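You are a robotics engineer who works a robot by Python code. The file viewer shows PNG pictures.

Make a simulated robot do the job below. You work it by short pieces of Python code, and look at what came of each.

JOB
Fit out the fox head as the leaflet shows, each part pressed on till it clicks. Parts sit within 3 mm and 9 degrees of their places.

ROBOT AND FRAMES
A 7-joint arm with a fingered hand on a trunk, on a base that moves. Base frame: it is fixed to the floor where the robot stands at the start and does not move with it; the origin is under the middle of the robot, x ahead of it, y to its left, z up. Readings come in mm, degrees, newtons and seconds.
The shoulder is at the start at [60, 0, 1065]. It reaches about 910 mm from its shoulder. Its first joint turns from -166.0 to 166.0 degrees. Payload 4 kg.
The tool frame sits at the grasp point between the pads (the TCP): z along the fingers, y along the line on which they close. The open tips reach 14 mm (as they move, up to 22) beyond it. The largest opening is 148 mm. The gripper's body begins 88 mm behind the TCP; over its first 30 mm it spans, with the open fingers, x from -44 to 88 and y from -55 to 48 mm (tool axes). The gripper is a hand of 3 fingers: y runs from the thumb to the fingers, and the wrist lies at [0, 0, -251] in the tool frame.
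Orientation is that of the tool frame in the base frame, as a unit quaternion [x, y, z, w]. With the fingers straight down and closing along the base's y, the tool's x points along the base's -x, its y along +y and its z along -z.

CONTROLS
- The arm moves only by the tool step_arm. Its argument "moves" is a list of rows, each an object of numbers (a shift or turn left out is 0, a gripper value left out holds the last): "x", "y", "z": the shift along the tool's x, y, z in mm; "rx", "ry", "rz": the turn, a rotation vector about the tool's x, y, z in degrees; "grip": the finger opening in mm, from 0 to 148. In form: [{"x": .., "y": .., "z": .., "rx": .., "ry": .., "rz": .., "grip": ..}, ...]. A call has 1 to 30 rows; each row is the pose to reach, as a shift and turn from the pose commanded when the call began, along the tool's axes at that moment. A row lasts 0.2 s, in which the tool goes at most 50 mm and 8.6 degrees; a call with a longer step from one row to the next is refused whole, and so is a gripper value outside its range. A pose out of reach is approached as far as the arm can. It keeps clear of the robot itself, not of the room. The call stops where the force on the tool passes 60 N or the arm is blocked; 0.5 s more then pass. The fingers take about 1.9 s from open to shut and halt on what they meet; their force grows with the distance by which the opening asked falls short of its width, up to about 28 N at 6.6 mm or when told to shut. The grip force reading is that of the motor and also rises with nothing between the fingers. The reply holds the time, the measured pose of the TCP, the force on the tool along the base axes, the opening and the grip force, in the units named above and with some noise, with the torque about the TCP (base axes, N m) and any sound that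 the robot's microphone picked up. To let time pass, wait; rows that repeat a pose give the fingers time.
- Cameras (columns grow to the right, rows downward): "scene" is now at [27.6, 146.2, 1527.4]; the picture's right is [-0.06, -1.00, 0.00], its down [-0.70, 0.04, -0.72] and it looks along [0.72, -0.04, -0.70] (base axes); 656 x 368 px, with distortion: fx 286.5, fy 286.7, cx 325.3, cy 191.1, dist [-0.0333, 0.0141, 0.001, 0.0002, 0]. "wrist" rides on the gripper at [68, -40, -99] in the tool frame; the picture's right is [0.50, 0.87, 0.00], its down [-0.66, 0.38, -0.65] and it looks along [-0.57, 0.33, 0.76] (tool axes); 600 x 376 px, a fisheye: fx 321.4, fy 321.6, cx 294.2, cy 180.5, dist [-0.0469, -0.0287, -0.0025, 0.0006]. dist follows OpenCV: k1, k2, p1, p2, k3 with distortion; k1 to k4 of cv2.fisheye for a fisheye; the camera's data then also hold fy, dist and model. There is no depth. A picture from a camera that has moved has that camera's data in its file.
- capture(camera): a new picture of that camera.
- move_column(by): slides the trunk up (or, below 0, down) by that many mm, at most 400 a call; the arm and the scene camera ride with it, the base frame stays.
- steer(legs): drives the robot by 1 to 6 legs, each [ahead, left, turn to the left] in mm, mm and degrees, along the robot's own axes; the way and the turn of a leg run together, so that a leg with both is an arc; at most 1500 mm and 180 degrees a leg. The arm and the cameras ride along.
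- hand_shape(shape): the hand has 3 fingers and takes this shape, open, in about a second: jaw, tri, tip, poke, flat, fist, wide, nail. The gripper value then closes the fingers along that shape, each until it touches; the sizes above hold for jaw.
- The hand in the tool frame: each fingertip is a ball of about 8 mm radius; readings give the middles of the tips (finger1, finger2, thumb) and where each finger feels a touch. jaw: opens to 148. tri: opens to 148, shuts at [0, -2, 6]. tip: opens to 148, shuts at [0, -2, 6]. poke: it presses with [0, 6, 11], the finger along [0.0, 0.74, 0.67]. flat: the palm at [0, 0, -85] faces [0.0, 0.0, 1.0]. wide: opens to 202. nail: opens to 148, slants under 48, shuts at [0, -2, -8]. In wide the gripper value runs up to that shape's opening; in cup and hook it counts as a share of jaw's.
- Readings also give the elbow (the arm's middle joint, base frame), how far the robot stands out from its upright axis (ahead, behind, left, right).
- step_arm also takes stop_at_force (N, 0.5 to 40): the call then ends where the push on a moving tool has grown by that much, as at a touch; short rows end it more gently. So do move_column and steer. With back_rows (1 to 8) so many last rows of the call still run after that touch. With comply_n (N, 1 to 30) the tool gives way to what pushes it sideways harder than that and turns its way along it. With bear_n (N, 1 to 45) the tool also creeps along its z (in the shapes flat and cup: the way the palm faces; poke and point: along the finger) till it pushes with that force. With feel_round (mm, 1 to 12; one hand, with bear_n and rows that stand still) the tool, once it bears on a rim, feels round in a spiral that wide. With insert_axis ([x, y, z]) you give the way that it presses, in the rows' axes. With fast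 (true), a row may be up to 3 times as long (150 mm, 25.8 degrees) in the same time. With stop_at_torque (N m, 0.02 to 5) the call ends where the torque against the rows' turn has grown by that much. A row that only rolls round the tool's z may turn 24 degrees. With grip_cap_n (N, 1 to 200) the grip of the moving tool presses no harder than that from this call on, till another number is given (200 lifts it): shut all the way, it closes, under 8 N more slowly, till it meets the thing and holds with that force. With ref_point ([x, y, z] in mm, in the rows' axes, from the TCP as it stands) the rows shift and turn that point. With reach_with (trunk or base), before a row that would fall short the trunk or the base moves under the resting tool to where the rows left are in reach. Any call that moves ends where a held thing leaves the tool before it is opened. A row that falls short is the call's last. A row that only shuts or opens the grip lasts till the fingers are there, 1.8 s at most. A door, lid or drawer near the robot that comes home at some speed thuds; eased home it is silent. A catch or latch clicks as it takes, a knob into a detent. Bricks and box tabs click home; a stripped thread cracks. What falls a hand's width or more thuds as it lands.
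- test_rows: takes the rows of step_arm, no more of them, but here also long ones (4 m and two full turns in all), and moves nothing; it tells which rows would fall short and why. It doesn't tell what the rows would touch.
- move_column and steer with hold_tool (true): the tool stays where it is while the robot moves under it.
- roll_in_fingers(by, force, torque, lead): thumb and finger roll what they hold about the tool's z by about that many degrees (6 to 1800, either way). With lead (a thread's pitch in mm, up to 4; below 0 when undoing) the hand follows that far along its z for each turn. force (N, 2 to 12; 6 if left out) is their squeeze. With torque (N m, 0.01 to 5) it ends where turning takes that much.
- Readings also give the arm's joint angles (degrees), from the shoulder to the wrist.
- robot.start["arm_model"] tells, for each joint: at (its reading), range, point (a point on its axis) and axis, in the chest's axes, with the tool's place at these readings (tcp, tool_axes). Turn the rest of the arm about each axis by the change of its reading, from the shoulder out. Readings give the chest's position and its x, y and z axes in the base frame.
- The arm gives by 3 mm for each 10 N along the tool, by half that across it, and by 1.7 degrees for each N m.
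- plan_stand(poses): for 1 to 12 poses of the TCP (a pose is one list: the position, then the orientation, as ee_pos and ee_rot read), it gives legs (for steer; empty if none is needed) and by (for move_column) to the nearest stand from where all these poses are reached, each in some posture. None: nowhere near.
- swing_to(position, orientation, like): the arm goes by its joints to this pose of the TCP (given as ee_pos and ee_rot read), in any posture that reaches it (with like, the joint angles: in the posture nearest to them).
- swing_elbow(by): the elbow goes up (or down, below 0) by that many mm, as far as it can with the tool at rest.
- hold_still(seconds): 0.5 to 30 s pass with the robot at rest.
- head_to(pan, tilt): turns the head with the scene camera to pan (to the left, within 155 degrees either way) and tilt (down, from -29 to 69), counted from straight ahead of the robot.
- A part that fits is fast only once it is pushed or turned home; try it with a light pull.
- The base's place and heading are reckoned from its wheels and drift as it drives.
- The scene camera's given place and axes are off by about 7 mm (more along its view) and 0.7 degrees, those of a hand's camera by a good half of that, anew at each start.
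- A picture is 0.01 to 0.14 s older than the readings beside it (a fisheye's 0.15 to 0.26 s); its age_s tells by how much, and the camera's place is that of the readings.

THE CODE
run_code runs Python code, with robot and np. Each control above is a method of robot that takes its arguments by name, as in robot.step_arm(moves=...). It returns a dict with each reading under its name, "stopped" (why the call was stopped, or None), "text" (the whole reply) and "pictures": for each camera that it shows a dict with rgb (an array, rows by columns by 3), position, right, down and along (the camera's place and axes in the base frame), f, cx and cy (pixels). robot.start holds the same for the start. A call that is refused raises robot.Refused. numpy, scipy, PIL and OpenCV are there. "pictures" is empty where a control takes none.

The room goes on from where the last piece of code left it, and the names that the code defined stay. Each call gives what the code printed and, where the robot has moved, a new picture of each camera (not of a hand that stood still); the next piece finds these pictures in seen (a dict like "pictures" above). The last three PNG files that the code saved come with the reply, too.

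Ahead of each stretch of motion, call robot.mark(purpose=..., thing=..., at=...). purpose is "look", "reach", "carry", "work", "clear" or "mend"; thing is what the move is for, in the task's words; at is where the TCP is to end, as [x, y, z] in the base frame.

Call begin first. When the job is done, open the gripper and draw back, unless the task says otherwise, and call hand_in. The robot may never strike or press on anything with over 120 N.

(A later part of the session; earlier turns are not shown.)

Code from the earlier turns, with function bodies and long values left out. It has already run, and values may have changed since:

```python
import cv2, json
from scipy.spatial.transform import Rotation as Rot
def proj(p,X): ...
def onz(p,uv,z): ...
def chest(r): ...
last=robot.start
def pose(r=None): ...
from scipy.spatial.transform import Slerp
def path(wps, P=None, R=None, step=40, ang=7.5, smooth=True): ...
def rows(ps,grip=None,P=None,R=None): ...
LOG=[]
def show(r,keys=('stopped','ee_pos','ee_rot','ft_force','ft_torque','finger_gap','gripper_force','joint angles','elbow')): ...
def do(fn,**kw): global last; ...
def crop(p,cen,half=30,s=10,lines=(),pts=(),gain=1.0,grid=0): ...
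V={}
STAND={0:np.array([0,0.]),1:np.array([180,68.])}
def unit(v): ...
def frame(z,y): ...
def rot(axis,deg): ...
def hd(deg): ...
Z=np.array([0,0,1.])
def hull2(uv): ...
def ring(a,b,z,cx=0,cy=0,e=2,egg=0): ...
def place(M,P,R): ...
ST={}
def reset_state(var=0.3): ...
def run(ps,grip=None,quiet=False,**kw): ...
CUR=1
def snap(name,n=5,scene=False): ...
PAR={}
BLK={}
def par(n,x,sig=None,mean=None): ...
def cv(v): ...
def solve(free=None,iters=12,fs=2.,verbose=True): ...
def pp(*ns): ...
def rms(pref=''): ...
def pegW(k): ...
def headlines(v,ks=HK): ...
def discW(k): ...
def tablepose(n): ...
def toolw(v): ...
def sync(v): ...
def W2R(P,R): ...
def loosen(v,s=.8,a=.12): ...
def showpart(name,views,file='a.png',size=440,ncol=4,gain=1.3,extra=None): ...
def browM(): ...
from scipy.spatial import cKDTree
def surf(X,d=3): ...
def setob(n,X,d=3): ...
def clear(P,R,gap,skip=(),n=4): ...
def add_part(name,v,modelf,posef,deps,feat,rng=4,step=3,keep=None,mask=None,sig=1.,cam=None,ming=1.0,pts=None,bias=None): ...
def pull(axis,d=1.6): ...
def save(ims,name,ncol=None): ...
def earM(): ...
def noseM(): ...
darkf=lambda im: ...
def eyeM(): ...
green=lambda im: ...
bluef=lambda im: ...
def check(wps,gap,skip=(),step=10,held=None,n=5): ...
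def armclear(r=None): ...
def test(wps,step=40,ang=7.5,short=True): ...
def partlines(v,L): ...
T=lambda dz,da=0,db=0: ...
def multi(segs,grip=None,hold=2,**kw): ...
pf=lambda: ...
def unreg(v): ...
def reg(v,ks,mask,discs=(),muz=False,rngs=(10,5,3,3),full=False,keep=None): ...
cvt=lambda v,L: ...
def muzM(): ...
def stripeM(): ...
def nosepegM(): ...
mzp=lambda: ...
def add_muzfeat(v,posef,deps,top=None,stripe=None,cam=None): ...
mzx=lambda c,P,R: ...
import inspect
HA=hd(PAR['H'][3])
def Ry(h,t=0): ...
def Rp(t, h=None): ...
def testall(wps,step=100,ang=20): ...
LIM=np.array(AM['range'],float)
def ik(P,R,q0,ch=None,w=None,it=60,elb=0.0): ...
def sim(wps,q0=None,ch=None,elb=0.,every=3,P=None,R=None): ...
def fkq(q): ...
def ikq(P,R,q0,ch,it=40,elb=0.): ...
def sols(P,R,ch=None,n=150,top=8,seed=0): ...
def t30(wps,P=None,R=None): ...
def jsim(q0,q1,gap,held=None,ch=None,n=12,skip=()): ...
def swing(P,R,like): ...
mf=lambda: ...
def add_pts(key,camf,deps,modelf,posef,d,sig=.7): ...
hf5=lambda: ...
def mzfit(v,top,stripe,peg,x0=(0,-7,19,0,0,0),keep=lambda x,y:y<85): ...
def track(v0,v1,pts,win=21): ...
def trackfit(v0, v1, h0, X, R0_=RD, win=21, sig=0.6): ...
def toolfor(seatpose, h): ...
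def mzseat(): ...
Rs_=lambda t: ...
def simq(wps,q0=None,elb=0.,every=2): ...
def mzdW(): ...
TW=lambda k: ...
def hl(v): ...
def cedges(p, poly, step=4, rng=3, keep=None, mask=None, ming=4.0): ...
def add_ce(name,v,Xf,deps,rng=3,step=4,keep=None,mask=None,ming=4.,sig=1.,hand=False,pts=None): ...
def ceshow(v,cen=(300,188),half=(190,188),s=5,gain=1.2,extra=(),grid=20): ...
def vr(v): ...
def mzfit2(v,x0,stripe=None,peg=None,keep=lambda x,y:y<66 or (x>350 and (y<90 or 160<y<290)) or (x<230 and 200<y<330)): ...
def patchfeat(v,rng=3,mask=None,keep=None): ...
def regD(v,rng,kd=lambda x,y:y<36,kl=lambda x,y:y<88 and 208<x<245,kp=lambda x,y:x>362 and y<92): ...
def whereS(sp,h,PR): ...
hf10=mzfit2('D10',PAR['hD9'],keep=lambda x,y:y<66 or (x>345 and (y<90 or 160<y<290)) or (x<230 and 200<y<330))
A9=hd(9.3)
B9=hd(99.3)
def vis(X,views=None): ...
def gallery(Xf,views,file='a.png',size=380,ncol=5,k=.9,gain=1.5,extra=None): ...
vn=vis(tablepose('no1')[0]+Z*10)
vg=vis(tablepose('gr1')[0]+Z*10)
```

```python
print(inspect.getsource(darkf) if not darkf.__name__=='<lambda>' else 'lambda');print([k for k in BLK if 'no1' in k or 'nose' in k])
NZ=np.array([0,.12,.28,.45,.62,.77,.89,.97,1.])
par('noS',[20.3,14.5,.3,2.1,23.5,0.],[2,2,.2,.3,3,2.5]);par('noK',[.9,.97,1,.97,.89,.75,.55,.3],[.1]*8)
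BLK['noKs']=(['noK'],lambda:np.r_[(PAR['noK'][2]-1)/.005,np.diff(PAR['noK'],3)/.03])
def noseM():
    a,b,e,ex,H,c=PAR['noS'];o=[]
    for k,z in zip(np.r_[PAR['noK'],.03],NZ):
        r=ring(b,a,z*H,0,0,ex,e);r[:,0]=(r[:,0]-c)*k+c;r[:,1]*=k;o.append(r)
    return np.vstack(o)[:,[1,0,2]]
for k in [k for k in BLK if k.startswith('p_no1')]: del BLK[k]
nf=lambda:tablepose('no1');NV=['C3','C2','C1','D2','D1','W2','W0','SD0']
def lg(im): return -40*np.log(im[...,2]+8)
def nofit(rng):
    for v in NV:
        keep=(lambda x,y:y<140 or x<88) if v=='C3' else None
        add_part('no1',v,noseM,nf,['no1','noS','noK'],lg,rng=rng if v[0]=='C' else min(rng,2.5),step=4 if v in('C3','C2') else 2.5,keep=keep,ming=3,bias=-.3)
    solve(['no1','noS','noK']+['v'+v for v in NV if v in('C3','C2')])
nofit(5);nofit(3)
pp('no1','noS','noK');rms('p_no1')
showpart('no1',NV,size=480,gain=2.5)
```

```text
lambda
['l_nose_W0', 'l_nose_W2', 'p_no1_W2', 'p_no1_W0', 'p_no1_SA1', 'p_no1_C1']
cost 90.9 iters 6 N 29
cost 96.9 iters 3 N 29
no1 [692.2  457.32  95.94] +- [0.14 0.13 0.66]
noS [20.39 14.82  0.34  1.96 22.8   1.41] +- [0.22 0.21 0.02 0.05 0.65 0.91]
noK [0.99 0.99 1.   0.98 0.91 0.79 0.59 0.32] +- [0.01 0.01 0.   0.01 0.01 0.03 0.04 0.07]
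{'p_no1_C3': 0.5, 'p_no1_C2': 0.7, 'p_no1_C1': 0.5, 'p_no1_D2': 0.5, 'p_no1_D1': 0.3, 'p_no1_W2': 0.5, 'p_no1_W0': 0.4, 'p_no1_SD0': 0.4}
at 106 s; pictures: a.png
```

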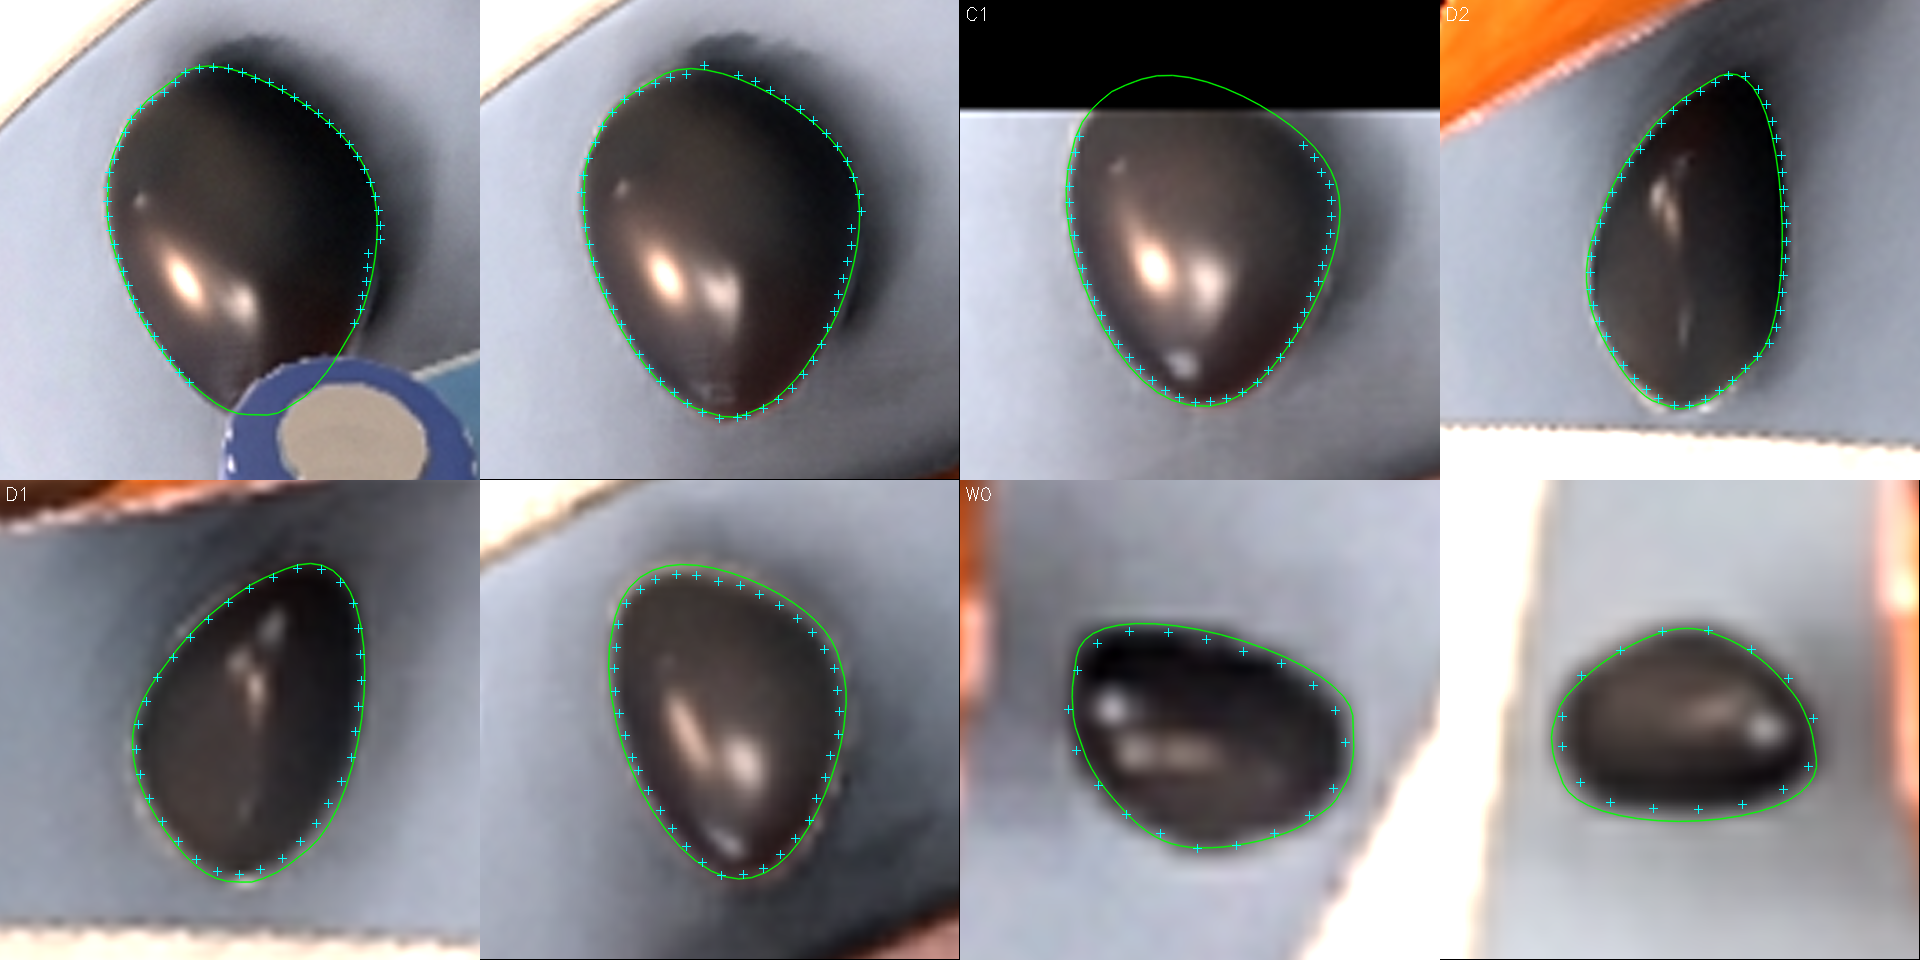

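```python
par('mzF',[0.05,-.31,2.46,0,0,0],[.5,.5,1.,.3,.3,.3])
def mzW():
    Ps,Rs=mzseat();x=PAR['mzF'];return Ps+Rs@x[:3],Rs@Rot.from_rotvec(np.radians(x[3:])).as_matrix()
setob('muzzle',place(muzM(),*mzW()),2);setob('peg_nose',place(nosepegM(),*mzW()),1.5)
setob('ea1',place(earM(),*tablepose('ea1')),3);setob('no1',place(noseM(),*tablepose('no1')),1.5)
NT=cKDTree(surf(noseM(),.5))
def balance(T,angs,h,e=5.3):
    # centre (part frame) and radius at which three fingers, coming from these directions, all touch
    from scipy.optimize import least_squares
    def f(x): return [T.query([x[0]+x[2]*np.cos(np.radians(a)),x[1]+x[2]*np.sin(np.radians(a)),h])[0]-e for a in angs]
    s=least_squares(f,[0,0,np.abs(T.data[:,:2]).max()+12],diff_step=None,x_scale=1,jac='3-point');x=s.x;o=[]
    for a in angs:
        q=np.array([x[0]+x[2]*np.cos(np.radians(a)),x[1]+x[2]*np.sin(np.radians(a)),h]);ii=T.query(q,k=12)[1];n=unit(q-T.data[ii].mean(0));o.append((round((np.degrees(np.arctan2(n[1],n[0]))-a+180)%360-180),round(np.degrees(np.arcsin(n[2])))))
    return x,o
Pn,Rn=tablepose('no1')
for th in(185,195,205,215,225,235):
    a0=th-PAR['no1'][2];x,o=balance(NT,[a0,a0+120,a0+240],10.5)
    Pg=Pn+Rn@[x[0],x[1],16.8];Rg=frame(-Z,hd(th+180))
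    print(th,x,o,[clear(Pg,Rg,g,('no1',),2) for g in(2*x[2]-14,2*x[2]+2)])
P0,R0_=ST['P'].copy(),ST['R'].copy()
for g in(70,76,82):
    print(g,[clear(toolw('D10')[0]-HA*d,R0_,g,('peg_muz','peg_thL','peg_thR','peg_tongue'),2) for d in(0,20,40,60,80,100)])
```

```text
185 [-0.15 -0.8  20.64] [(1, 6), (18, 6), (-18, 6)] [[(-11.4, 'ea1', 'f21'), (1.8, 'mat', 'f10')], [(-10.6, 'ea1', 'f21'), (1.8, 'mat', 'f10')]]
195 [ 1.4  -0.71 20.74] [(-8, 6), (15, 7), (-18, 7)] [[(-4.5, 'ea1', 'f21'), (1.8, 'mat', 'f10')], [(-5.7, 'ea1', 'f21'), (1.8, 'mat', 'f10')]]
205 [ 2.84 -0.32 21.15] [(-14, 5), (10, 6), (-20, 6)] [[(1.8, 'mat', 'f10'), (4.8, 'ea1', 'f21')], [(1.8, 'mat', 'f10'), (4.4, 'ea1', 'f21')]]
215 [ 3.9   0.39 21.71] [(-23, 6), (8, 7), (-17, 7)] [[(1.8, 'mat', 'f10'), (10.2, 'ea1', 'body')], [(1.8, 'mat', 'f10'), (10.2, 'ea1', 'body')]]
225 [ 4.12  1.5  22.28] [(-28, 6), (7, 7), (-5, 6)] [[(1.8, 'mat', 'f10'), (10.2, 'ea1', 'body')], [(1.8, 'mat', 'f10'), (10.2, 'ea1', 'body')]]
235 [ 2.97  2.7  22.8 ] [(-30, 7), (7, 6), (12, 7)] [[(1.8, 'mat', 'f10'), (3.1, 'ea1', 'th1')], [(1.8, 'mat', 'f10'), (2.6, 'ea1', 'th1')]]
70 [[(2.1, 'muzzle', 'th0'), (5.1, 'jaw', 'f21')], [(3.5, 'muzzle', 'th0'), (5.4, 'toothR', 'f10')], [(2.8, 'toothL', 'f20'), (2.8, 'toothR', 'f10')], [(3.8, 'toothL', 'f20'), (4.6, 'toothR', 'f10')], [(16.7, 'muzzle', 'th0'), (17.1, 'jaw', 'f20')], [(30.2, 'jaw', 'f20'), (30.8, 'muzzle', 'th0')]]
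76 [[(4.9, 'jaw', 'f21'), (5.1, 'muzzle', 'th0')], [(6.3, 'muzzle', 'f10'), (6.4, 'jaw', 'f20')], [(5.2, 'toothL', 'f20'), (5.2, 'toothR', 'f10')], [(6.1, 'toothL', 'f20'), (6.9, 'toothR', 'f10')], [(17.1, 'jaw', 'f20'), (19.2, 'toothL', 'f20')], [(30.8, 'jaw', 'f20'), (32.5, 'muzzle', 'th0')]]
82 [[(5.0, 'jaw', 'f20'), (6.2, 'skull', 'f20')], [(6.2, 'jaw', 'f20'), (9.0, 'muzzle', 'f10')], [(7.2, 'jaw', 'f20'), (7.6, 'toothL', 'f20')], [(8.5, 'toothL', 'f20'), (9.3, 'toothR', 'f10')], [(17.3, 'jaw', 'f20'), (20.8, 'toothL', 'f20')], [(31.5, 'jaw', 'f20'), (34.4, 'muzzle', 'th0')]]
at 106 s; pictures: none, as the robot has not moved
```

```python
d10=toolw('D10')[0]-V['D10']['p']['P'];print(d10)
RN=frame(-Z,hd(32))
PT=np.array([615.,-30,1135])
sl=Slerp([0,1],Rot.from_matrix([R0_,Rp(25)]))
Pb=P0-HA*95+Z*3
w=[(Pb-HA*12+Z*45,sl(.25).as_matrix()),((640,-95,1075),rot(Z,-35)@Rp(35)),(PT,rot(Z,-110)@Rp(0))]
ps=[(P0,R0_)]+path([(P0-HA*80,R0_)],P0,R0_,20,7.5,False)
ps+=path([(Pb,R0_)]+w,*ps[-1],35,8);ps+=[ps[-1]]
g=[76]*8+list(np.linspace(74,50,len(ps)-8));print(len(ps))
cl=[clear(p+d10,r,gg,('peg_muz','peg_thL','peg_thR','peg_tongue'),1)[0] for (p,r),gg in zip(ps,g)];print(cl)
t=robot.test_rows(moves=rows(ps,g,P0,R0_))['text'];print(t)
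assert t.startswith('every') and min(cl)[0]>2.5
robot.mark(purpose='clear',thing='muzzle',at=PT.tolist())
r=run(ps,g);armclear()
snap('E0',4,scene=True)
```

```text
[-2.24 -0.44 -2.21]
26
[(5.1, 'jaw', 'f21'), (6.5, 'muzzle', 'f10'), (4.9, 'toothL', 'f20'), (7.1, 'toothL', 'f20'), (18.5, 'jaw', 'f20'), (27.7, 'muzzle', 'f20'), (36.4, 'muzzle', 'f20'), (44.9, 'muzzle', 'f20'), (52.1, 'muzzle', 'f20'), (60.2, 'muzzle', 'f20'), (69.3, 'muzzle', 'f20'), (78.9, 'muzzle', 'f20'), (88.7, 'muzzle', 'f20'), (98.2, 'muzzle', 'f20'), (106.3, 'muzzle', 'f20'), (113.0, 'muzzle', 'f20'), (119.6, 'muzzle', 'f20'), (122.9, 'peg_brL', 'f20'), (123.1, 'peg_brL', 'f20'), (124.1, 'peg_brL', 'f20'), (125.7, 'peg_brL', 'f20'), (127.9, 'peg_brL', 'f20'), (130.7, 'peg_brL', 'f20'), (134.1, 'peg_brL', 'f20'), (138.0, 'peg_brL', 'f20'), (138.6, 'peg_brL', 'f20')]
every row is in reach
fingertips at the last pose, as now bent (base frame): [[589.0, -9.0, 1128.0], [645.0, -19.0, 1129.0], [608.0, -65.0, 1128.0]]
{'stopped': None, 'ee_pos': [614.2, -29.4, 1133.5], 'ee_rot': [0.091, 0.996, -0.002, -0.001], 'ft_force': [0.2, -0.4, 0.5], 'ft_torque': [0.03, -0.01, 0.0], 'finger_gap': 50.3, 'gripper_force': 0.1, 'joint angles': [-35.2, 52.3, -111.6, 94.2, -130.9, -104.0, 37.8], 'elbow': [449.1, 234.2, 1283.0]}
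["joints allow a turn about the tool's z of: [140.0, -240.0]"]
err [-1.59  0.43 -0.9 ] [-0.32  0.12  0.34] tips [[29.4, 16.7, 6.2], [-28.5, 17.6, 6.1], [0.6, -33.5, 5.5]]
elbow [ 449.31  231.87 1282.43] [(121, 'leaflet', 'upper'), (168, 'leaflet', 'fore')]
at 113 s; pictures: scene, wrist
```

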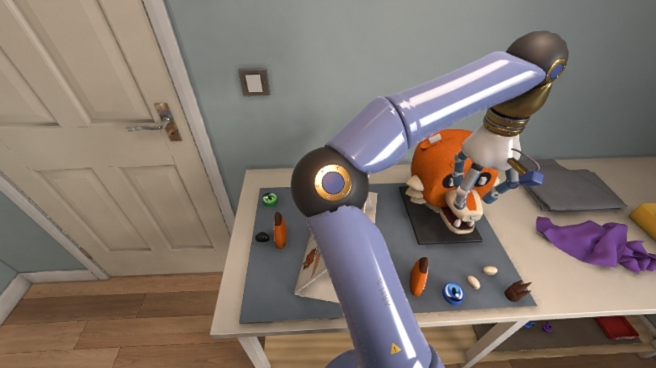

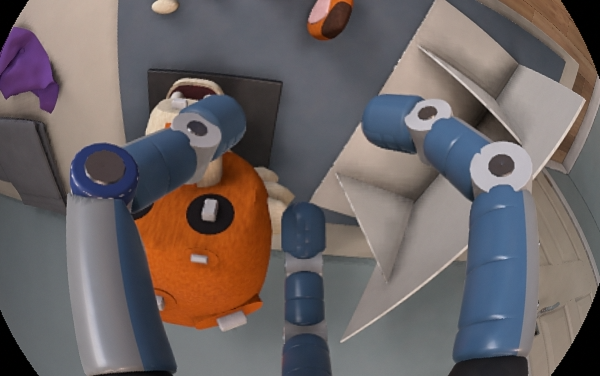

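```python
def chest_at(ahead,left,up=0,turn=0):
    c,C=chest(last);return c+C@[ahead,left,up],rot(Z,turn)@C
ch2=chest_at(38,170)
a0=212-PAR['no1'][2];x,o=balance(NT,[a0,a0+120,a0+240],10.5);print(x,o)
PN=Pn+Rn@[x[0],x[1],17.2];RN=frame(-Z,hd(32));hN=(RN.T@(Pn-PN),RN.T@Rn)
def noseat():
    P,R=mzW();return P+R@[0,PAR['mzP'][0],PAR['mzM'][17]],R
PNI,RNI=toolfor(noseat(),hN);print(PNI,RNI)
print('nose pick');sols(PN,RN,ch2,top=7);print('nose seat');sols(PNI,RNI,ch2,top=7)
print('green');_=sols(np.array([849,472,825.]),frame(-Z,hd(45)),ch2,top=4)
```

```text
[ 3.64  0.14 21.52] [(-19, 6), (9, 7), (-17, 7)]
[ 689.1  -122.47  965.02] [[ 0.14  0.07  0.99]
 [-0.89 -0.43  0.16]
 [ 0.44 -0.9   0.  ]]
nose pick
49 [-16.  41.   1.  98.  -1.  41.  -6.] [ 477.  355. 1296.]
49 [-38.  45. -29.  98.  29.  45. -28.] [ 443.  427. 1282.]
49 [  8.  46.  34.  98. -34.  46.  19.] [ 515.  276. 1277.]
49 [-54.  56. -55.  98.  55.  57. -45.] [ 410.  496. 1235.]
48 [ 27.  66.  68.  98. -67.  67.  39.] [ 560.  187. 1191.]
44 [ -60.   67.  -69.   98. -111.  -68.  128.] [ 394.  533. 1184.]
30 [  27.   65.   67.   98.  113.  -66. -142.] [ 559.  188. 1193.]
nose seat
43 [ 96.  56.  28. 104.  91.  65.  -5.] [ 283.  -47. 1225.]
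33 [ 76.  52.   2. 104. 103.  82.  -3.] [ 365.  -15. 1245.]
38 [120.  80.  65. 104.  56.  33.   7.] [ 163.  -74. 1109.]
12 [ 50.  57. -31. 104. 121. 103.   6.] [ 466.   38. 1221.]
6 [-135.  -61.  141.  104.  126.  108.    9.] [ 489.   53. 1205.]
4 [ -77.  -60. -143.  104.   86.   58.   -5.] [ 254.  -57. 1210.]
22 [125.  96.  79. 104.  15.  22.  39.] [ 136.  -66. 1023.]
green
43 [-13.  67.  -4.  45.   4.  68. -26.] [ 553.  369. 1163.]
43 [ -2.  69.  25.  45. -25.  70. -15.] [ 568.  328. 1156.]
43 [-22.  70. -30.  45.  30.  71. -36.] [ 540.  404. 1153.]
38 [  7.  76.  56.  45. -56.  77.  -6.] [ 582.  293. 1126.]
at 113 s; pictures: none, as the robot has not moved
```

```python
ch2=chest_at(38,150)
for zz in(1100,1000):
    PB=PN+[0,5,0];PB[2]=zz
    qB=ikq(PB,RN,[-16,30,0,80,0,70,-6],ch2)[0];print(np.round(qB))
    jsim(last['joint angles'],qB,50,ch=ch2,n=11)
```

```text
[-19.  24.   1.  74.  -0.  82.  -3.]
0.0 [ 628.  124. 1134.] z [-0.   -0.01 -1.  ] [ 463.  386. 1282.] (50.8, 'leaflet', 'f10') (153, 'leaflet', 'upper') None
0.1 [ 740.  119. 1111.] z [ 0.3  -0.03 -0.95] [ 464.  374. 1290.] (23.4, 'leaflet', 'f10') (151, 'leaflet', 'upper') None
0.2 [ 845.  139. 1114.] z [ 0.58  0.   -0.81] [ 464.  363. 1296.] (10.1, 'leaflet', 'f10') (151, 'leaflet', 'upper') None
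0.3 [ 925.  166. 1140.] z [ 0.8   0.01 -0.6 ] [ 462.  354. 1303.] (42.0, 'leaflet', 'f10') (150, 'leaflet', 'upper') None
0.4 [ 975.  183. 1172.] z [ 0.92 -0.05 -0.4 ] [ 459.  345. 1310.] (53.4, 'leaflet', 'cam') (144, 'leaflet', 'fore') None
0.5 [ 994.  191. 1190.] z [ 0.94 -0.18 -0.28] [ 454.  338. 1317.] (61.8, 'leaflet', 'cam') (145, 'leaflet', 'fore') None
0.6 [ 986.  201. 1181.] z [ 0.89 -0.32 -0.32] [ 448.  331. 1325.] (82.3, 'leaflet', 'cam') (155, 'leaflet', 'upper') None
0.7 [ 954.  231. 1147.] z [ 0.78 -0.39 -0.49] [ 440.  326. 1333.] (73.4, 'leaflet', 'th0') (158, 'leaflet', 'upper') None
0.8 [ 895.  293. 1107.] z [ 0.59 -0.34 -0.73] [ 430.  320. 1341.] (105.0, 'leaflet', 'th0') (162, 'leaflet', 'upper') None
0.9 [ 807.  379. 1085.] z [ 0.33 -0.18 -0.93] [ 419.  315. 1350.] (160.7, 'ea1', 'th0') (165, 'leaflet', 'upper') None
1.0 [ 692.  466. 1100.] z [-0.  0. -1.] [ 406.  310. 1358.] (167.8, 'ea1', 'f20') (170, 'leaflet', 'upper') None
[-19.  27.   1.  87.  -0.  66.  -3.]
0.0 [ 628.  124. 1134.] z [-0.   -0.01 -1.  ] [ 463.  386. 1282.] (50.8, 'leaflet', 'f10') (153, 'leaflet', 'upper') None
0.1 [ 731.  123. 1103.] z [ 0.27  0.   -0.96] [ 465.  375. 1288.] (16.1, 'leaflet', 'f10') (151, 'leaflet', 'upper') None
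0.2 [ 826.  143. 1093.] z [ 0.53  0.04 -0.84] [ 466.  365. 1294.] (-7.9, 'leaflet', 'f10') (150, 'leaflet', 'upper') None
0.3 [ 902.  169. 1102.] z [ 0.74  0.06 -0.67] [ 465.  356. 1300.] (15.9, 'leaflet', 'th0') (139, 'leaflet', 'fore') None
0.4 [ 953.  187. 1116.] z [ 0.87  0.02 -0.5 ] [ 463.  349. 1305.] (9.0, 'leaflet', 'cam') (112, 'leaflet', 'fore') None
0.5 [ 976.  199. 1119.] z [ 0.91 -0.09 -0.4 ] [ 459.  342. 1312.] (19.6, 'leaflet', 'cam') (102, 'leaflet', 'fore') None
0.6 [ 973.  212. 1102.] z [ 0.88 -0.22 -0.42] [ 454.  336. 1318.] (24.6, 'leaflet', 'th1') (114, 'leaflet', 'fore') None
0.7 [ 944.  243. 1065.] z [ 0.77 -0.29 -0.56] [ 448.  331. 1325.] (38.5, 'leaflet', 'th0') (147, 'leaflet', 'fore') None
0.8 [ 887.  299. 1022.] z [ 0.59 -0.27 -0.76] [ 440.  326. 1333.] (66.4, 'leaflet', 'th0') (158, 'leaflet', 'upper') None
0.9 [802. 379. 994.] z [ 0.33 -0.16 -0.93] [ 430.  322. 1341.] (90.4, 'ea1', 'th0') (162, 'leaflet', 'upper') None
1.0 [ 692.  466. 1000.] z [-0.  0. -1.] [ 419.  317. 1349.] (76.9, 'ea1', 'f20') (165, 'leaflet', 'upper') None
at 113 s; pictures: none, as the robot has not moved
```

```python
robot.mark(purpose='reach',thing='nose',at=PN.tolist())
r=do('steer',legs=[[36,150,0]]);show(r);print(r['robot x, y, heading'],r['chest position'],r['stands out'])
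def newstand(n,prev):
    global CUR
    STAND[n]=np.array(last['robot x, y, heading'][:2],float);par('d%d'%n,PAR['d%d'%prev].copy(),[4,4,.5]);CUR=n
    reset_state();ST['act']=(ST['P'].copy(),ST['R'])
newstand(2,1)
snap('E1',5,scene=True)
def partsx(v):
    c=cv(v);return [hull2(proj(c,X))[0] for X in(place(noseM(),*nf()),place(earM(),*tablepose('ea1')),place(earM(),*tablepose('ea2')),place(muzM(),*mzW()),place(eyeM(),*tablepose('gr1')),place(eyeM(),*tablepose('bl1')),place(browM(),*tablepose('br1')),place(browM(),*tablepose('br2'))) if (X.mean(0)-c['position'])@c['along']>0]
save([crop(V[v]['p'],(V[v]['p']['rgb'].shape[1]//2,V[v]['p']['rgb'].shape[0]//2),(V[v]['p']['rgb'].shape[1]//2,V[v]['p']['rgb'].shape[0]//2),2.5,partsx(v)+headlines(v),grid=50,gain=1.2) for v in('SE1','E1')],'a.png',1)
```

```text
{'stopped': None, 'ee_pos': [625.9, 125.9, 1132.5], 'ee_rot': [0.091, 0.996, -0.002, -0.001], 'ft_force': [0.2, 0.6, 0.0], 'ft_torque': [-0.02, 0.02, 0.0], 'finger_gap': 49.7, 'gripper_force': 0.1, 'joint angles': [-35.1, 52.3, -111.5, 94.1, -130.8, -104.0, 37.8], 'elbow': [458.6, 386.0, 1283.8]}
[189.7, 222.6, 9.0] [191.7, 223.6, 1065.7] [485.0, 348.0, 329.0, 313.0]
at 114 s; pictures: scene, wrist, a.png
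```

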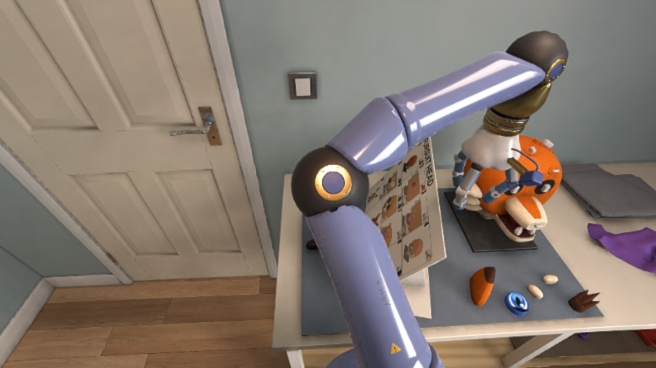

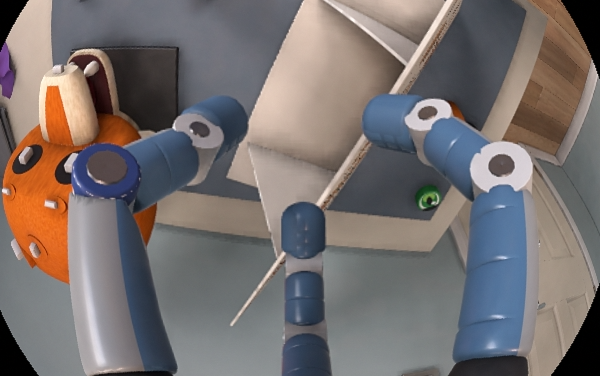

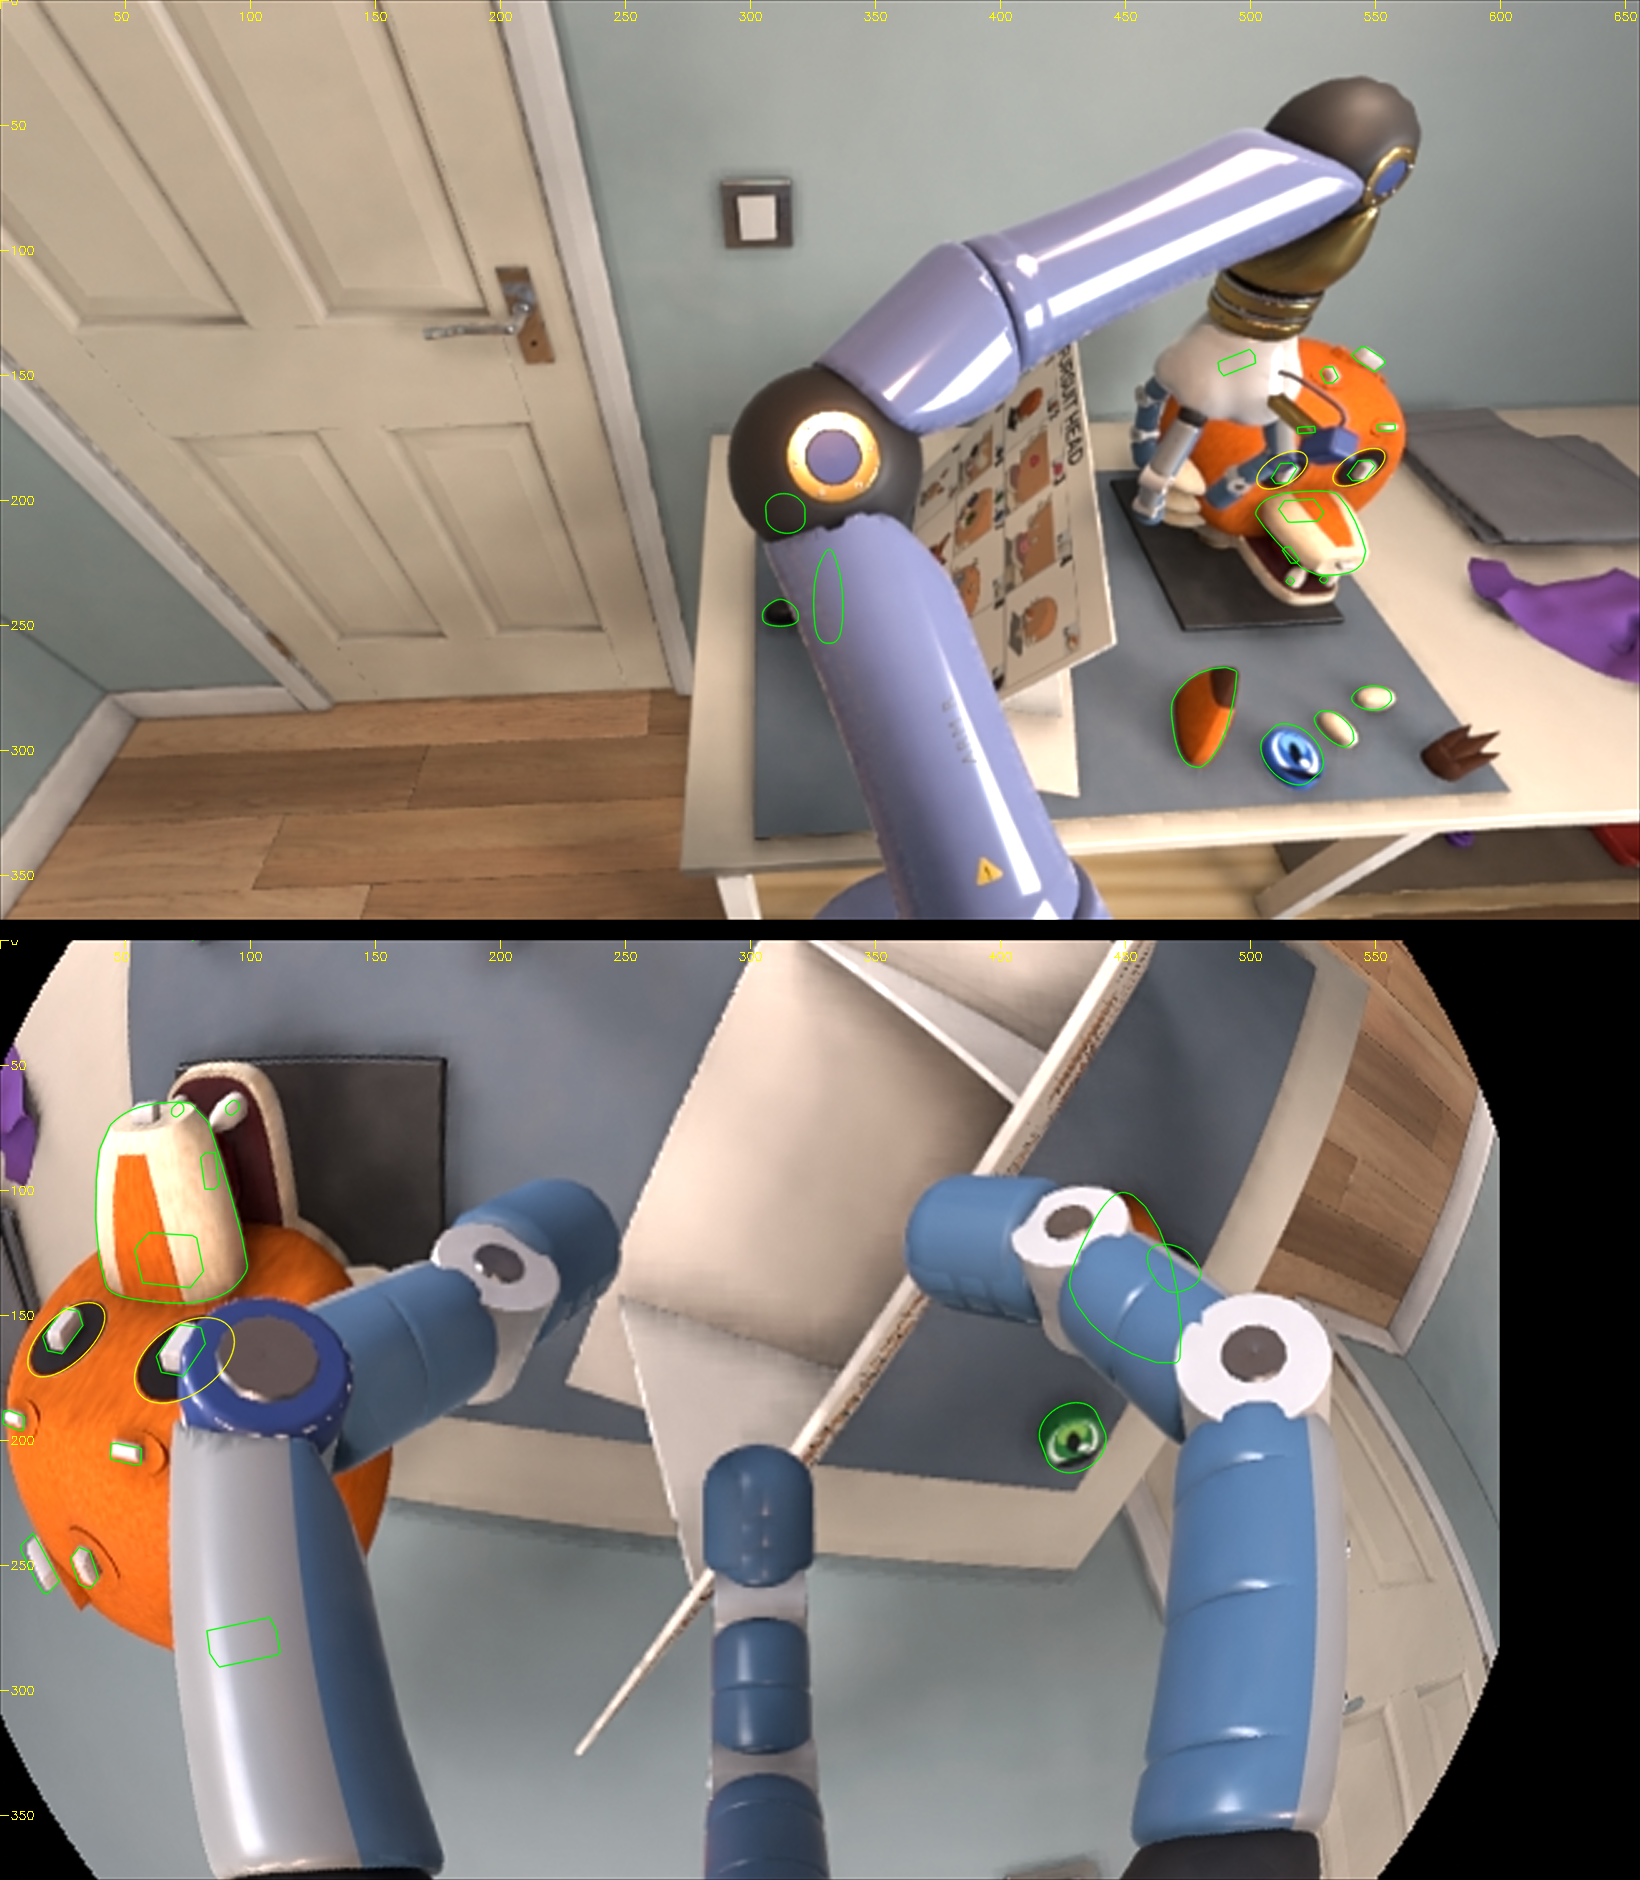

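```python
for rng in(3,2):
    add_ce('muz','SE1',lambda:place(muzM(),*mzW()),['H'],rng,3)
    add_ce('discR','SE1',lambda:discW('eyeR'),['H'],rng,3,lambda x,y:x>543 or y>186)
    add_ce('ea2','SE1',lambda:place(earM(),*tablepose('ea2')),['ea2'],rng,3,lambda x,y:y>283)
    add_ce('no','SE1',lambda:place(noseM(),*nf()),['no1'],rng,2,lambda x,y:x<314)
    for k in('br1','br2'): add_ce(k,'SE1',(lambda k=k:place(browM(),*tablepose(k))),[k],rng,3)
    add_ce('muz','E1',lambda:place(muzM(),*mzW()),['H'],rng,4,lambda x,y:y>118 or (x<45 and y>80))
    add_ce('discR','E1',lambda:discW('eyeR'),['H'],rng,3)
    add_ce('discL','E1',lambda:discW('eyeL'),['H'],rng,3,lambda x,y:x<68)
    solve(['d2','vE1','vSE1'])
pp('d2','vE1','vSE1');vr('E1');vr('SE1')
def Rw(P,R): return W2R(np.array(P,float),R)
def nosegrasp(th):
    Pn,Rn=nf();a0=th-PAR['no1'][2];x,o=balance(NT,[a0,a0+120,a0+240],10.5)
    PN=Pn+Rn@[x[0],x[1],17.2];RN=frame(-Z,hd(th+180));return PN,RN,(RN.T@(Pn-PN),RN.T@Rn)
def slerp(Ra,Rb,t): return Slerp([0,1],Rot.from_matrix([Ra,Rb]))(t).as_matrix()
for th,ys in((222,(65,50)),(92,(150,230))):
    PN,RN,hN=nosegrasp(th);PNI,RNI=toolfor(noseat(),hN)
    w=[((660,290,1130),Ry(ys[0])),((690,440,1060),Ry(ys[1])),(PN+[0,8,130],RN),(PN,RN)]
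    print(th);t30([Rw(*x) for x in w])
    for sg in(-1,1):
        # part turns by half a turn in all: yaw about the vertical, then pitch
        Rd=frame(-Z,Z*0+ (Rp(0)@Rp(90).T@RNI)[:,1])
        yaw=(np.degrees(Rot.from_matrix(Rd@RN.T).as_rotvec()[2]))%360-(360 if sg<0 else 0)
        Rt=lambda a,t:Rp(t)@Rp(0).T@rot(Z,yaw*a)@RN
        w2=[(PN+[0,5,130],RN),((660,380,1125),Rt(.25,0)),((610,170,1150),Rt(.6,10)),((600,-30,1090),Rt(.9,50)),(PNI-HA*50+Z*25,RNI),(PNI,RNI)]
        print('  ',sg,round(yaw));t30([Rw(*x) for x in w+w2])
```

```text
cost 88.3 iters 3 N 15
cost 40.9 iters 2 N 15
d2 [-0.9  -1.13  0.12] +- [1.01 1.33 0.12]
vE1 [-0.16  0.19 -0.43 -0.02 -0.09 -0.01] +- [0.44 0.42 0.43 0.08 0.07 0.07]
vSE1 [-0.31  0.02  0.21  0.01 -0.13 -0.  ] +- [0.57 0.55 0.56 0.06 0.05 0.07]
{'ce_muz_E1': 0.4, 'ce_discR_E1': 0.5, 'ce_discL_E1': 0.5}
{'ce_muz_SE1': 0.5, 'ce_discR_SE1': 0.5, 'ce_ea2_SE1': 0.3, 'ce_no_SE1': 0.3, 'ce_br1_SE1': 0.6, 'ce_br2_SE1': 0.4}
222
29 every row is in reach
   -1 -177
30 would fall short: row 21, 22, 23, 30 (row 21: joint 6, 7 at its end (1 is at the shoulder); short by 17.0 mm and 6.0 degrees; another posture of the arm reaches the last pose; with reach_with the robot looks for a place from which the rows are in reach)
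   1 183
30 would fall short: row 30 (row 30: joint 2, 7 at its end (1 is at the shoulder); short by 28.0 mm and 1.0 degrees; another posture of the arm reaches the last pose; with reach_with the robot looks for a place from which the rows are in reach)
92
30 would fall short: row 25, 26, 27, 28, 29, 30 (row 25: joint 6, 7 at its end (1 is at the shoulder); short by 5.0 mm and 84.0 degrees; another posture of the arm reaches the last pose; with reach_with the robot looks for a place from which the rows are in reach)
   -1 -177
30 would fall short: row 12, 13, 14, 15, 16, 17 (row 12: joint 6, 7 at its end (1 is at the shoulder); short by 10.0 mm and 75.0 degrees; another posture of the arm reaches the last pose; with reach_with the robot looks for a place from which the rows are in reach)
   1 183
30 would fall short: row 12, 13, 14, 15, 16, 17, 18, 19 (row 12: joint 6, 7 at its end (1 is at the shoulder); short by 10.0 mm and 76.0 degrees; another posture of the arm reaches the last pose; with reach_with the robot looks for a place from which the rows are in reach)
at 114 s; pictures: scene, wrist
```

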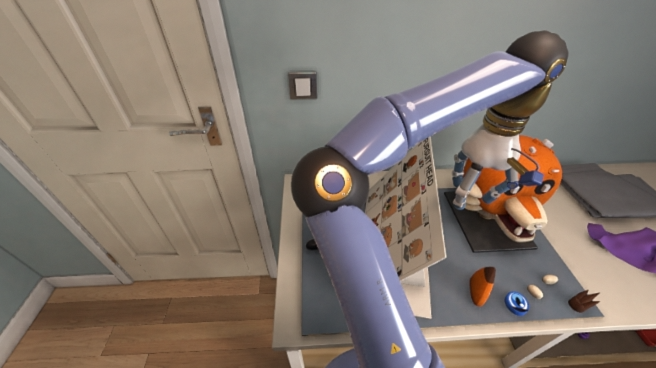

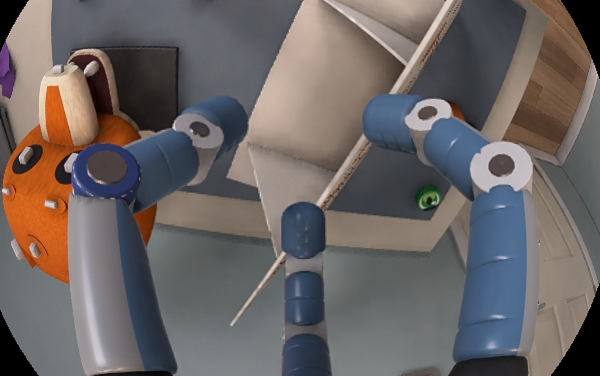

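```python
def simw(ps,q0,ch,Wt,kl=0.,sub=3,verbose=0,marg=25):
    c,C=ch;q=np.array(q0,float);Wi=1/np.array(Wt,float);out=[]
    p0,r0,_,_=fkq(q);prev=(c+C@p0,C@r0)
    for P,R in ps:
        rv=Rot.from_matrix(R@prev[1].T).as_rotvec()
        for s in range(1,sub+1):
            Pt=C.T@(prev[0]+(P-prev[0])*s/sub-c);Rt=C.T@Rot.from_rotvec(rv*s/sub).as_matrix()@prev[1]
            for it in range(2):
                p,r,A,Pn=fkq(q);e=np.r_[p-Pt,Rot.from_matrix(r@Rt.T).as_rotvec()*300]
                J=np.vstack([np.cross(A,p-Pn).T,A.T*300])*np.pi/180
                Jp=(Wi[:,None]*J.T)@np.linalg.inv(J@(Wi[:,None]*J.T)+.01*np.eye(6));dq=-Jp@e
                g=np.clip((LIM[:,0]+marg-q)/marg,0,None)-np.clip((q-LIM[:,1]+marg)/marg,0,None)
                dq+=(np.eye(7)-Jp@J)@(g*kl);q+=dq*min(1,15/abs(dq).max())
        prev=(P,R);out.append((q.copy(),c+C@fkq(q)[3][3]))
    return out
print(last['joint angles'])
PN,RN,hN=nosegrasp(92)
w=[((660,290,1130),Ry(150)),((690,440,1060),Ry(230)),(PN+[0,8,130],RN),(PN,RN)]
ps=path([Rw(*x) for x in w],ST['P'],ST['R'],40,8)
for Wt in([1]*7,[4,4,2,2,1,1,1]):
    o=simw(ps,last['joint angles'],chest(last),Wt,3)
    for i in range(0,len(o),4): print(i,np.round(o[i][0]),np.round(o[i][1]))
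# the logged withdrawal, for comparison
qs=[r for fn,r in LOG if fn=='step_arm'][-2]
ps=[(P0,R0_)]+path([(P0-HA*80,R0_)],P0,R0_,20,7.5,False)
sl=Slerp([0,1],Rot.from_matrix([R0_,Rp(25)]))
ps+=path([(Pb,R0_),(Pb-HA*12+Z*45,sl(.25).as_matrix()),((640,-95,1075),rot(Z,-35)@Rp(35)),(PT,rot(Z,-110)@Rp(0))],*ps[-1],35,8)
for Wt in([1]*7,[4,4,2,2,1,1,1],[10,10,5,5,1,1,1],[10,1,1,1,1,1,1]):
    for kl in(0,3):
        o=simw(ps,qs['joint angles'],chest(qs),Wt,kl);print(Wt,kl,np.round(o[-1][0]))
```

```text
[-35.1, 52.3, -111.5, 94.1, -130.8, -104.0, 37.8]
0 [ -39.   50. -110.   95. -133. -102.   35.] [ 442.  396. 1293.]
4 [ -52.   42. -103.   94. -139.  -96.   21.] [ 387.  407. 1323.]
8 [ -59.   38.  -95.   90. -142.  -93.    4.] [ 362.  409. 1333.]
12 [ -61.   38.  -87.   89. -142.  -89.  -17.] [ 356.  418. 1330.]
16 [ -61.   40.  -78.   85. -141.  -86.  -40.] [ 360.  428. 1320.]
20 [ -60.   42.  -69.   85. -140.  -80.  -66.] [ 368.  440. 1307.]
24 [ -57.   46.  -59.   91. -139.  -68.  -94.] [ 383.  452. 1287.]
0 [ -39.   52. -111.   95. -131. -103.   33.] [ 449.  398. 1285.]
4 [ -50.   49. -108.   94. -133. -101.   16.] [ 408.  424. 1297.]
8 [ -57.   46. -102.   90. -135.  -98.   -2.] [ 379.  435. 1306.]
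12 [ -61.   44.  -94.   89. -135.  -94.  -22.] [ 364.  441. 1308.]
16 [ -62.   45.  -85.   85. -135.  -90.  -44.] [ 363.  449. 1302.]
20 [ -62.   47.  -76.   85. -134.  -83.  -70.] [ 367.  459. 1289.]
24 [ -60.   51.  -67.   91. -132.  -72.  -98.] [ 377.  473. 1269.]
[1, 1, 1, 1, 1, 1, 1] 0 [ -32.   57. -116.   94. -127. -109.   34.]
[1, 1, 1, 1, 1, 1, 1] 3 [ -39.   13.  -75.   94.   12.   83. -107.]
[4, 4, 2, 2, 1, 1, 1] 0 [ -39.   44. -106.   94. -138.  -98.   45.]
[4, 4, 2, 2, 1, 1, 1] 3 [ -41.   15.  -78.   94.   14.   83. -109.]
[10, 10, 5, 5, 1, 1, 1] 0 [ -38.   12.  -74.   94.   12.   83. -107.]
[10, 10, 5, 5, 1, 1, 1] 3 [   6.    5.  -21.   94. -178.  -81.   83.]
[10, 1, 1, 1, 1, 1, 1] 0 [  15.    5.  -11.   94. -179.  -81.   84.]
[10, 1, 1, 1, 1, 1, 1] 3 [  23.    5.   -2.   94. -180.  -81.   85.]
at 114 s; pictures: none, as the robot has not moved
```

```python
def rows(ps,grip=None,P=None,R=None):
    if P is None: P,R=pose()
    out=[];pv=np.zeros(3)
    for i,(p,r) in enumerate(ps):
        d=R.T@(p-P);v=np.degrees(Rot.from_matrix(R.T@r).as_rotvec());n=np.linalg.norm(v)
        if n>1e-6: v=min((v,v-360*v/n),key=lambda a:np.linalg.norm(a-pv))
        pv=v
        m=dict(x=float(d[0]),y=float(d[1]),z=float(d[2]),rx=float(v[0]),ry=float(v[1]),rz=float(v[2]))
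        if grip is not None: m['grip']=float(grip[i] if np.ndim(grip) else grip)
        out.append(m)
    return out
for th,ys in((92,(150,230)),(222,(65,50))):
    PN,RN,hN=nosegrasp(th);PNI,RNI=toolfor(noseat(),hN)
    w=[((660,290,1130),Ry(ys[0])),((690,440,1060),Ry(ys[1])),(PN+[0,8,130],RN),(PN,RN)]
    print(th);t30([Rw(*x) for x in w])
    for sg in(-1,1):
        Rd=frame(-Z,Z*0+ (Rp(0)@Rp(90).T@RNI)[:,1])
        yaw=(np.degrees(Rot.from_matrix(Rd@RN.T).as_rotvec()[2]))%360-(360 if sg<0 else 0)
        Rt=lambda a,t:Rp(t)@Rp(0).T@rot(Z,yaw*a)@RN
        w2=[(PN+[0,5,130],RN),((660,380,1125),Rt(.25,0)),((610,170,1150),Rt(.6,10)),((600,-30,1090),Rt(.9,50)),(PNI-HA*50+Z*25,RNI),(PNI,RNI)]
        print('  ',sg,round(yaw));t30([Rw(*x) for x in w+w2])
        o=simw(path([Rw(*x) for x in w+w2],ST['P'],ST['R'],40,8),last['joint angles'],chest(last),[2,2,1.5,1.5,1,1,1],1)
        for i in list(range(len(o)-1,15,-6))[::-1]: print('     ',i,np.round(o[i][0]),np.round(o[i][1]))
```

```text
92
30 every row is in reach
   -1 -177
30 every row is in reach
      16 [ -62.   45.  -84.   85. -135.  -90.  -47.] [ 363.  450. 1300.]
      22 [ -61.   48.  -70.   89. -133.  -76.  -89.] [ 372.  466. 1280.]
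      28 [ -59.   54.  -63.   94. -128.  -66. -100.] [ 387.  481. 1252.]
      34 [ -65.   40.  -85.   88. -140.  -89.  -67.] [ 345.  434. 1321.]
      40 [ -68.   36. -109.  100. -141.  -89.  -44.] [ 328.  407. 1346.]
      46 [ -54.   27. -118.  114. -131.  -78.  -34.] [ 341.  340. 1374.]
      52 [ -45.  -17. -111.  123. -123.  -44.  -32.] [ 214.  123. 1384.]
      58 [ -65.  -70. -125.  107. -105.  -42.  -65.] [ 192.  -87. 1160.]
   1 183
30 would fall short: row 21, 22, 23, 24, 25, 26, 27, 28, 29, 30 (row 21: joint 5, 7 at its end (1 is at the shoulder); short by 53.0 mm and 18.0 degrees; another posture of the arm reaches the last pose; with reach_with the robot looks for a place from which the rows are in reach)
      17 [ -62.   46.  -82.   84. -135.  -89.  -52.] [ 365.  452. 1298.]
      23 [ -61.   49.  -68.   90. -133.  -73.  -96.] [ 375.  469. 1274.]
      29 [ -60.   51.  -66.   92. -131.  -70.  -99.] [ 380.  474. 1265.]
      35 [ -63.   30.  -76.   87. -151.  -86. -138.] [ 339.  391. 1352.]
      41 [ -92.   10. -109.  101. -169.  -75. -191.] [ 275.  288. 1399.]
      47 [-102.   16. -148.  118. -152.  -56. -271.] [ 247.  298. 1398.]
      53 [ -86.   -7. -158.  125. -109.  -54. -371.] [ 271.  160. 1396.]
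      59 [ -75.  -61. -139.  107.  -94.  -55. -428.] [ 240.  -75. 1206.]
222
29 every row is in reach
   -1 -177
30 would fall short: row 21, 22, 23, 24, 25, 26, 27, 28 (row 21: joint 6, 7 at its end (1 is at the shoulder); short by 17.0 mm and 6.0 degrees; another posture of the arm reaches the last pose; with reach_with the robot looks for a place from which the rows are in reach)
      16 [ -65.   77.  -93.   93. -103.  -92.  119.] [ 376.  537. 1146.]
      22 [ -61.   62. -110.   87. -119. -108.  151.] [ 381.  495. 1236.]
      28 [ -54.   56. -120.  101. -124. -106.  171.] [ 401.  458. 1269.]
      34 [ -33.   48. -119.  114. -114.  -99.  183.] [ 449.  371. 1304.]
      40 [  5.  38. -88. 123. -88. -95. 183.] [ 460.  211. 1332.]
      46 [  44.   59.  -38.  107.  -54. -108.  177.] [ 488.   43. 1215.]
   1 183
30 would fall short: row 30 (row 30: joint 2, 7 at its end (1 is at the shoulder); short by 28.0 mm and 1.0 degrees; another posture of the arm reaches the last pose; with reach_with the robot looks for a place from which the rows are in reach)
      16 [ -65.   76.  -94.   92. -104.  -93.  119.] [ 376.  536. 1150.]
      22 [ -63.   56. -104.   87. -124. -104.   73.] [ 368.  482. 1263.]
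      28 [ -67.   39. -112.  101. -140.  -89.   11.] [ 332.  420. 1336.]
      34 [ -72.   26. -129.  118. -137.  -64.  -55.] [ 299.  351. 1379.]
      40 [ -64.   -9. -135.  125. -112.  -50. -139.] [ 254.  151. 1394.]
      46 [ -70.  -65. -133.  107.  -99.  -49. -197.] [ 218.  -81. 1188.]
at 114 s; pictures: scene, wrist
```

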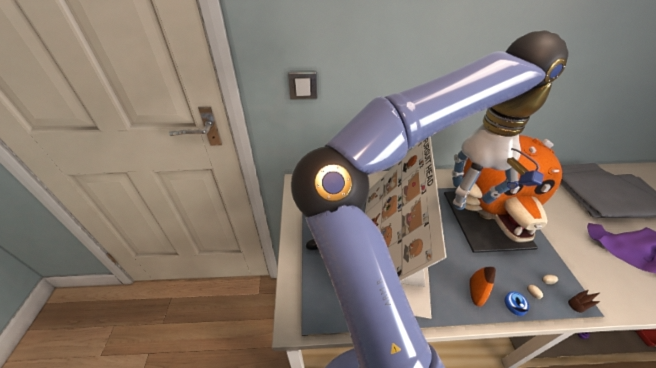

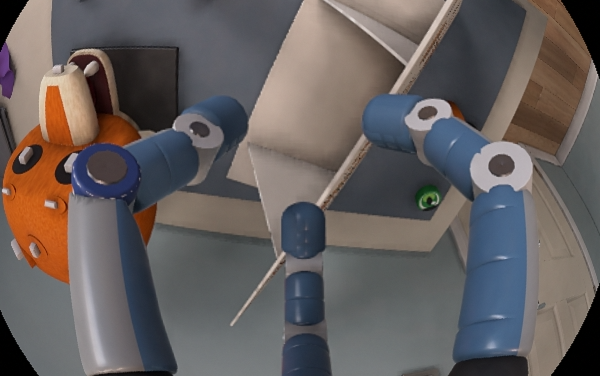

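```python
PN,RN,hN=nosegrasp(92)
w=[Rw(*x) for x in[((660,290,1130),Ry(155)),((690,445,1050),Ry(240)),(PN+[0,10,135],RN),(PN+[0,2,45],RN)]]
assert check(w,46)>10
ps=path(w,ST['P'],ST['R'],40,8.3);ps+=[ps[-1]]*2;print(len(ps))
t=robot.test_rows(moves=rows(ps,46,ST['P'],ST['R']))['text'];print(t);assert t.startswith('every')
robot.mark(purpose='reach',thing='nose',at=PN.tolist())
r=run(ps[:30],46);armclear()
snap('E2',6)
save([crop(V['E2']['p'],(300,188),(300,188),3,partsx('E2'),grid=50,gain=1.5)],'a.png',1)
```

```text
74 [(21.5, 'ea1', 'f10', 73), (31.9, 'no1', 'f20', 73), (44.6, 'leaflet', 'th0', 10), (47.2, 'mat', 'f10', 73), (101.6, 'gr1', 'f10', 73)]
28
every row is in reach
fingertips at the last pose, as now bent (base frame): [[723.0, 446.0, 866.0], [665.0, 444.0, 866.0], [693.0, 495.0, 866.0]]
{'stopped': None, 'ee_pos': [692.8, 462.5, 870.7], 'ee_rot': [1.0, 0.015, 0.001, 0.001], 'ft_force': [-0.6, -0.2, -0.4], 'ft_torque': [0.0, 0.03, 0.01], 'finger_gap': 46.2, 'gripper_force': 0.1, 'joint angles': [-54.6, 50.5, -53.9, 94.9, -133.8, -59.4, -97.2], 'elbow': [401.9, 462.1, 1264.7]}
['mean force: [0.16, 0.26, -0.7]', "joints allow a turn about the tool's z of: [280.0, -90.0]"]
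err [-0.58 -1.04  0.44] [-0.16 -0.04 -0.15] tips [[25.9, 16.0, 6.1], [-27.1, 14.9, 6.0], [0.5, -30.8, 6.3]]
elbow [ 400.47  463.33 1262.83] [(147, 'ea1', 'fore'), (182, 'leaflet', 'upper')]
at 120 s; pictures: scene, wrist, a.png
```

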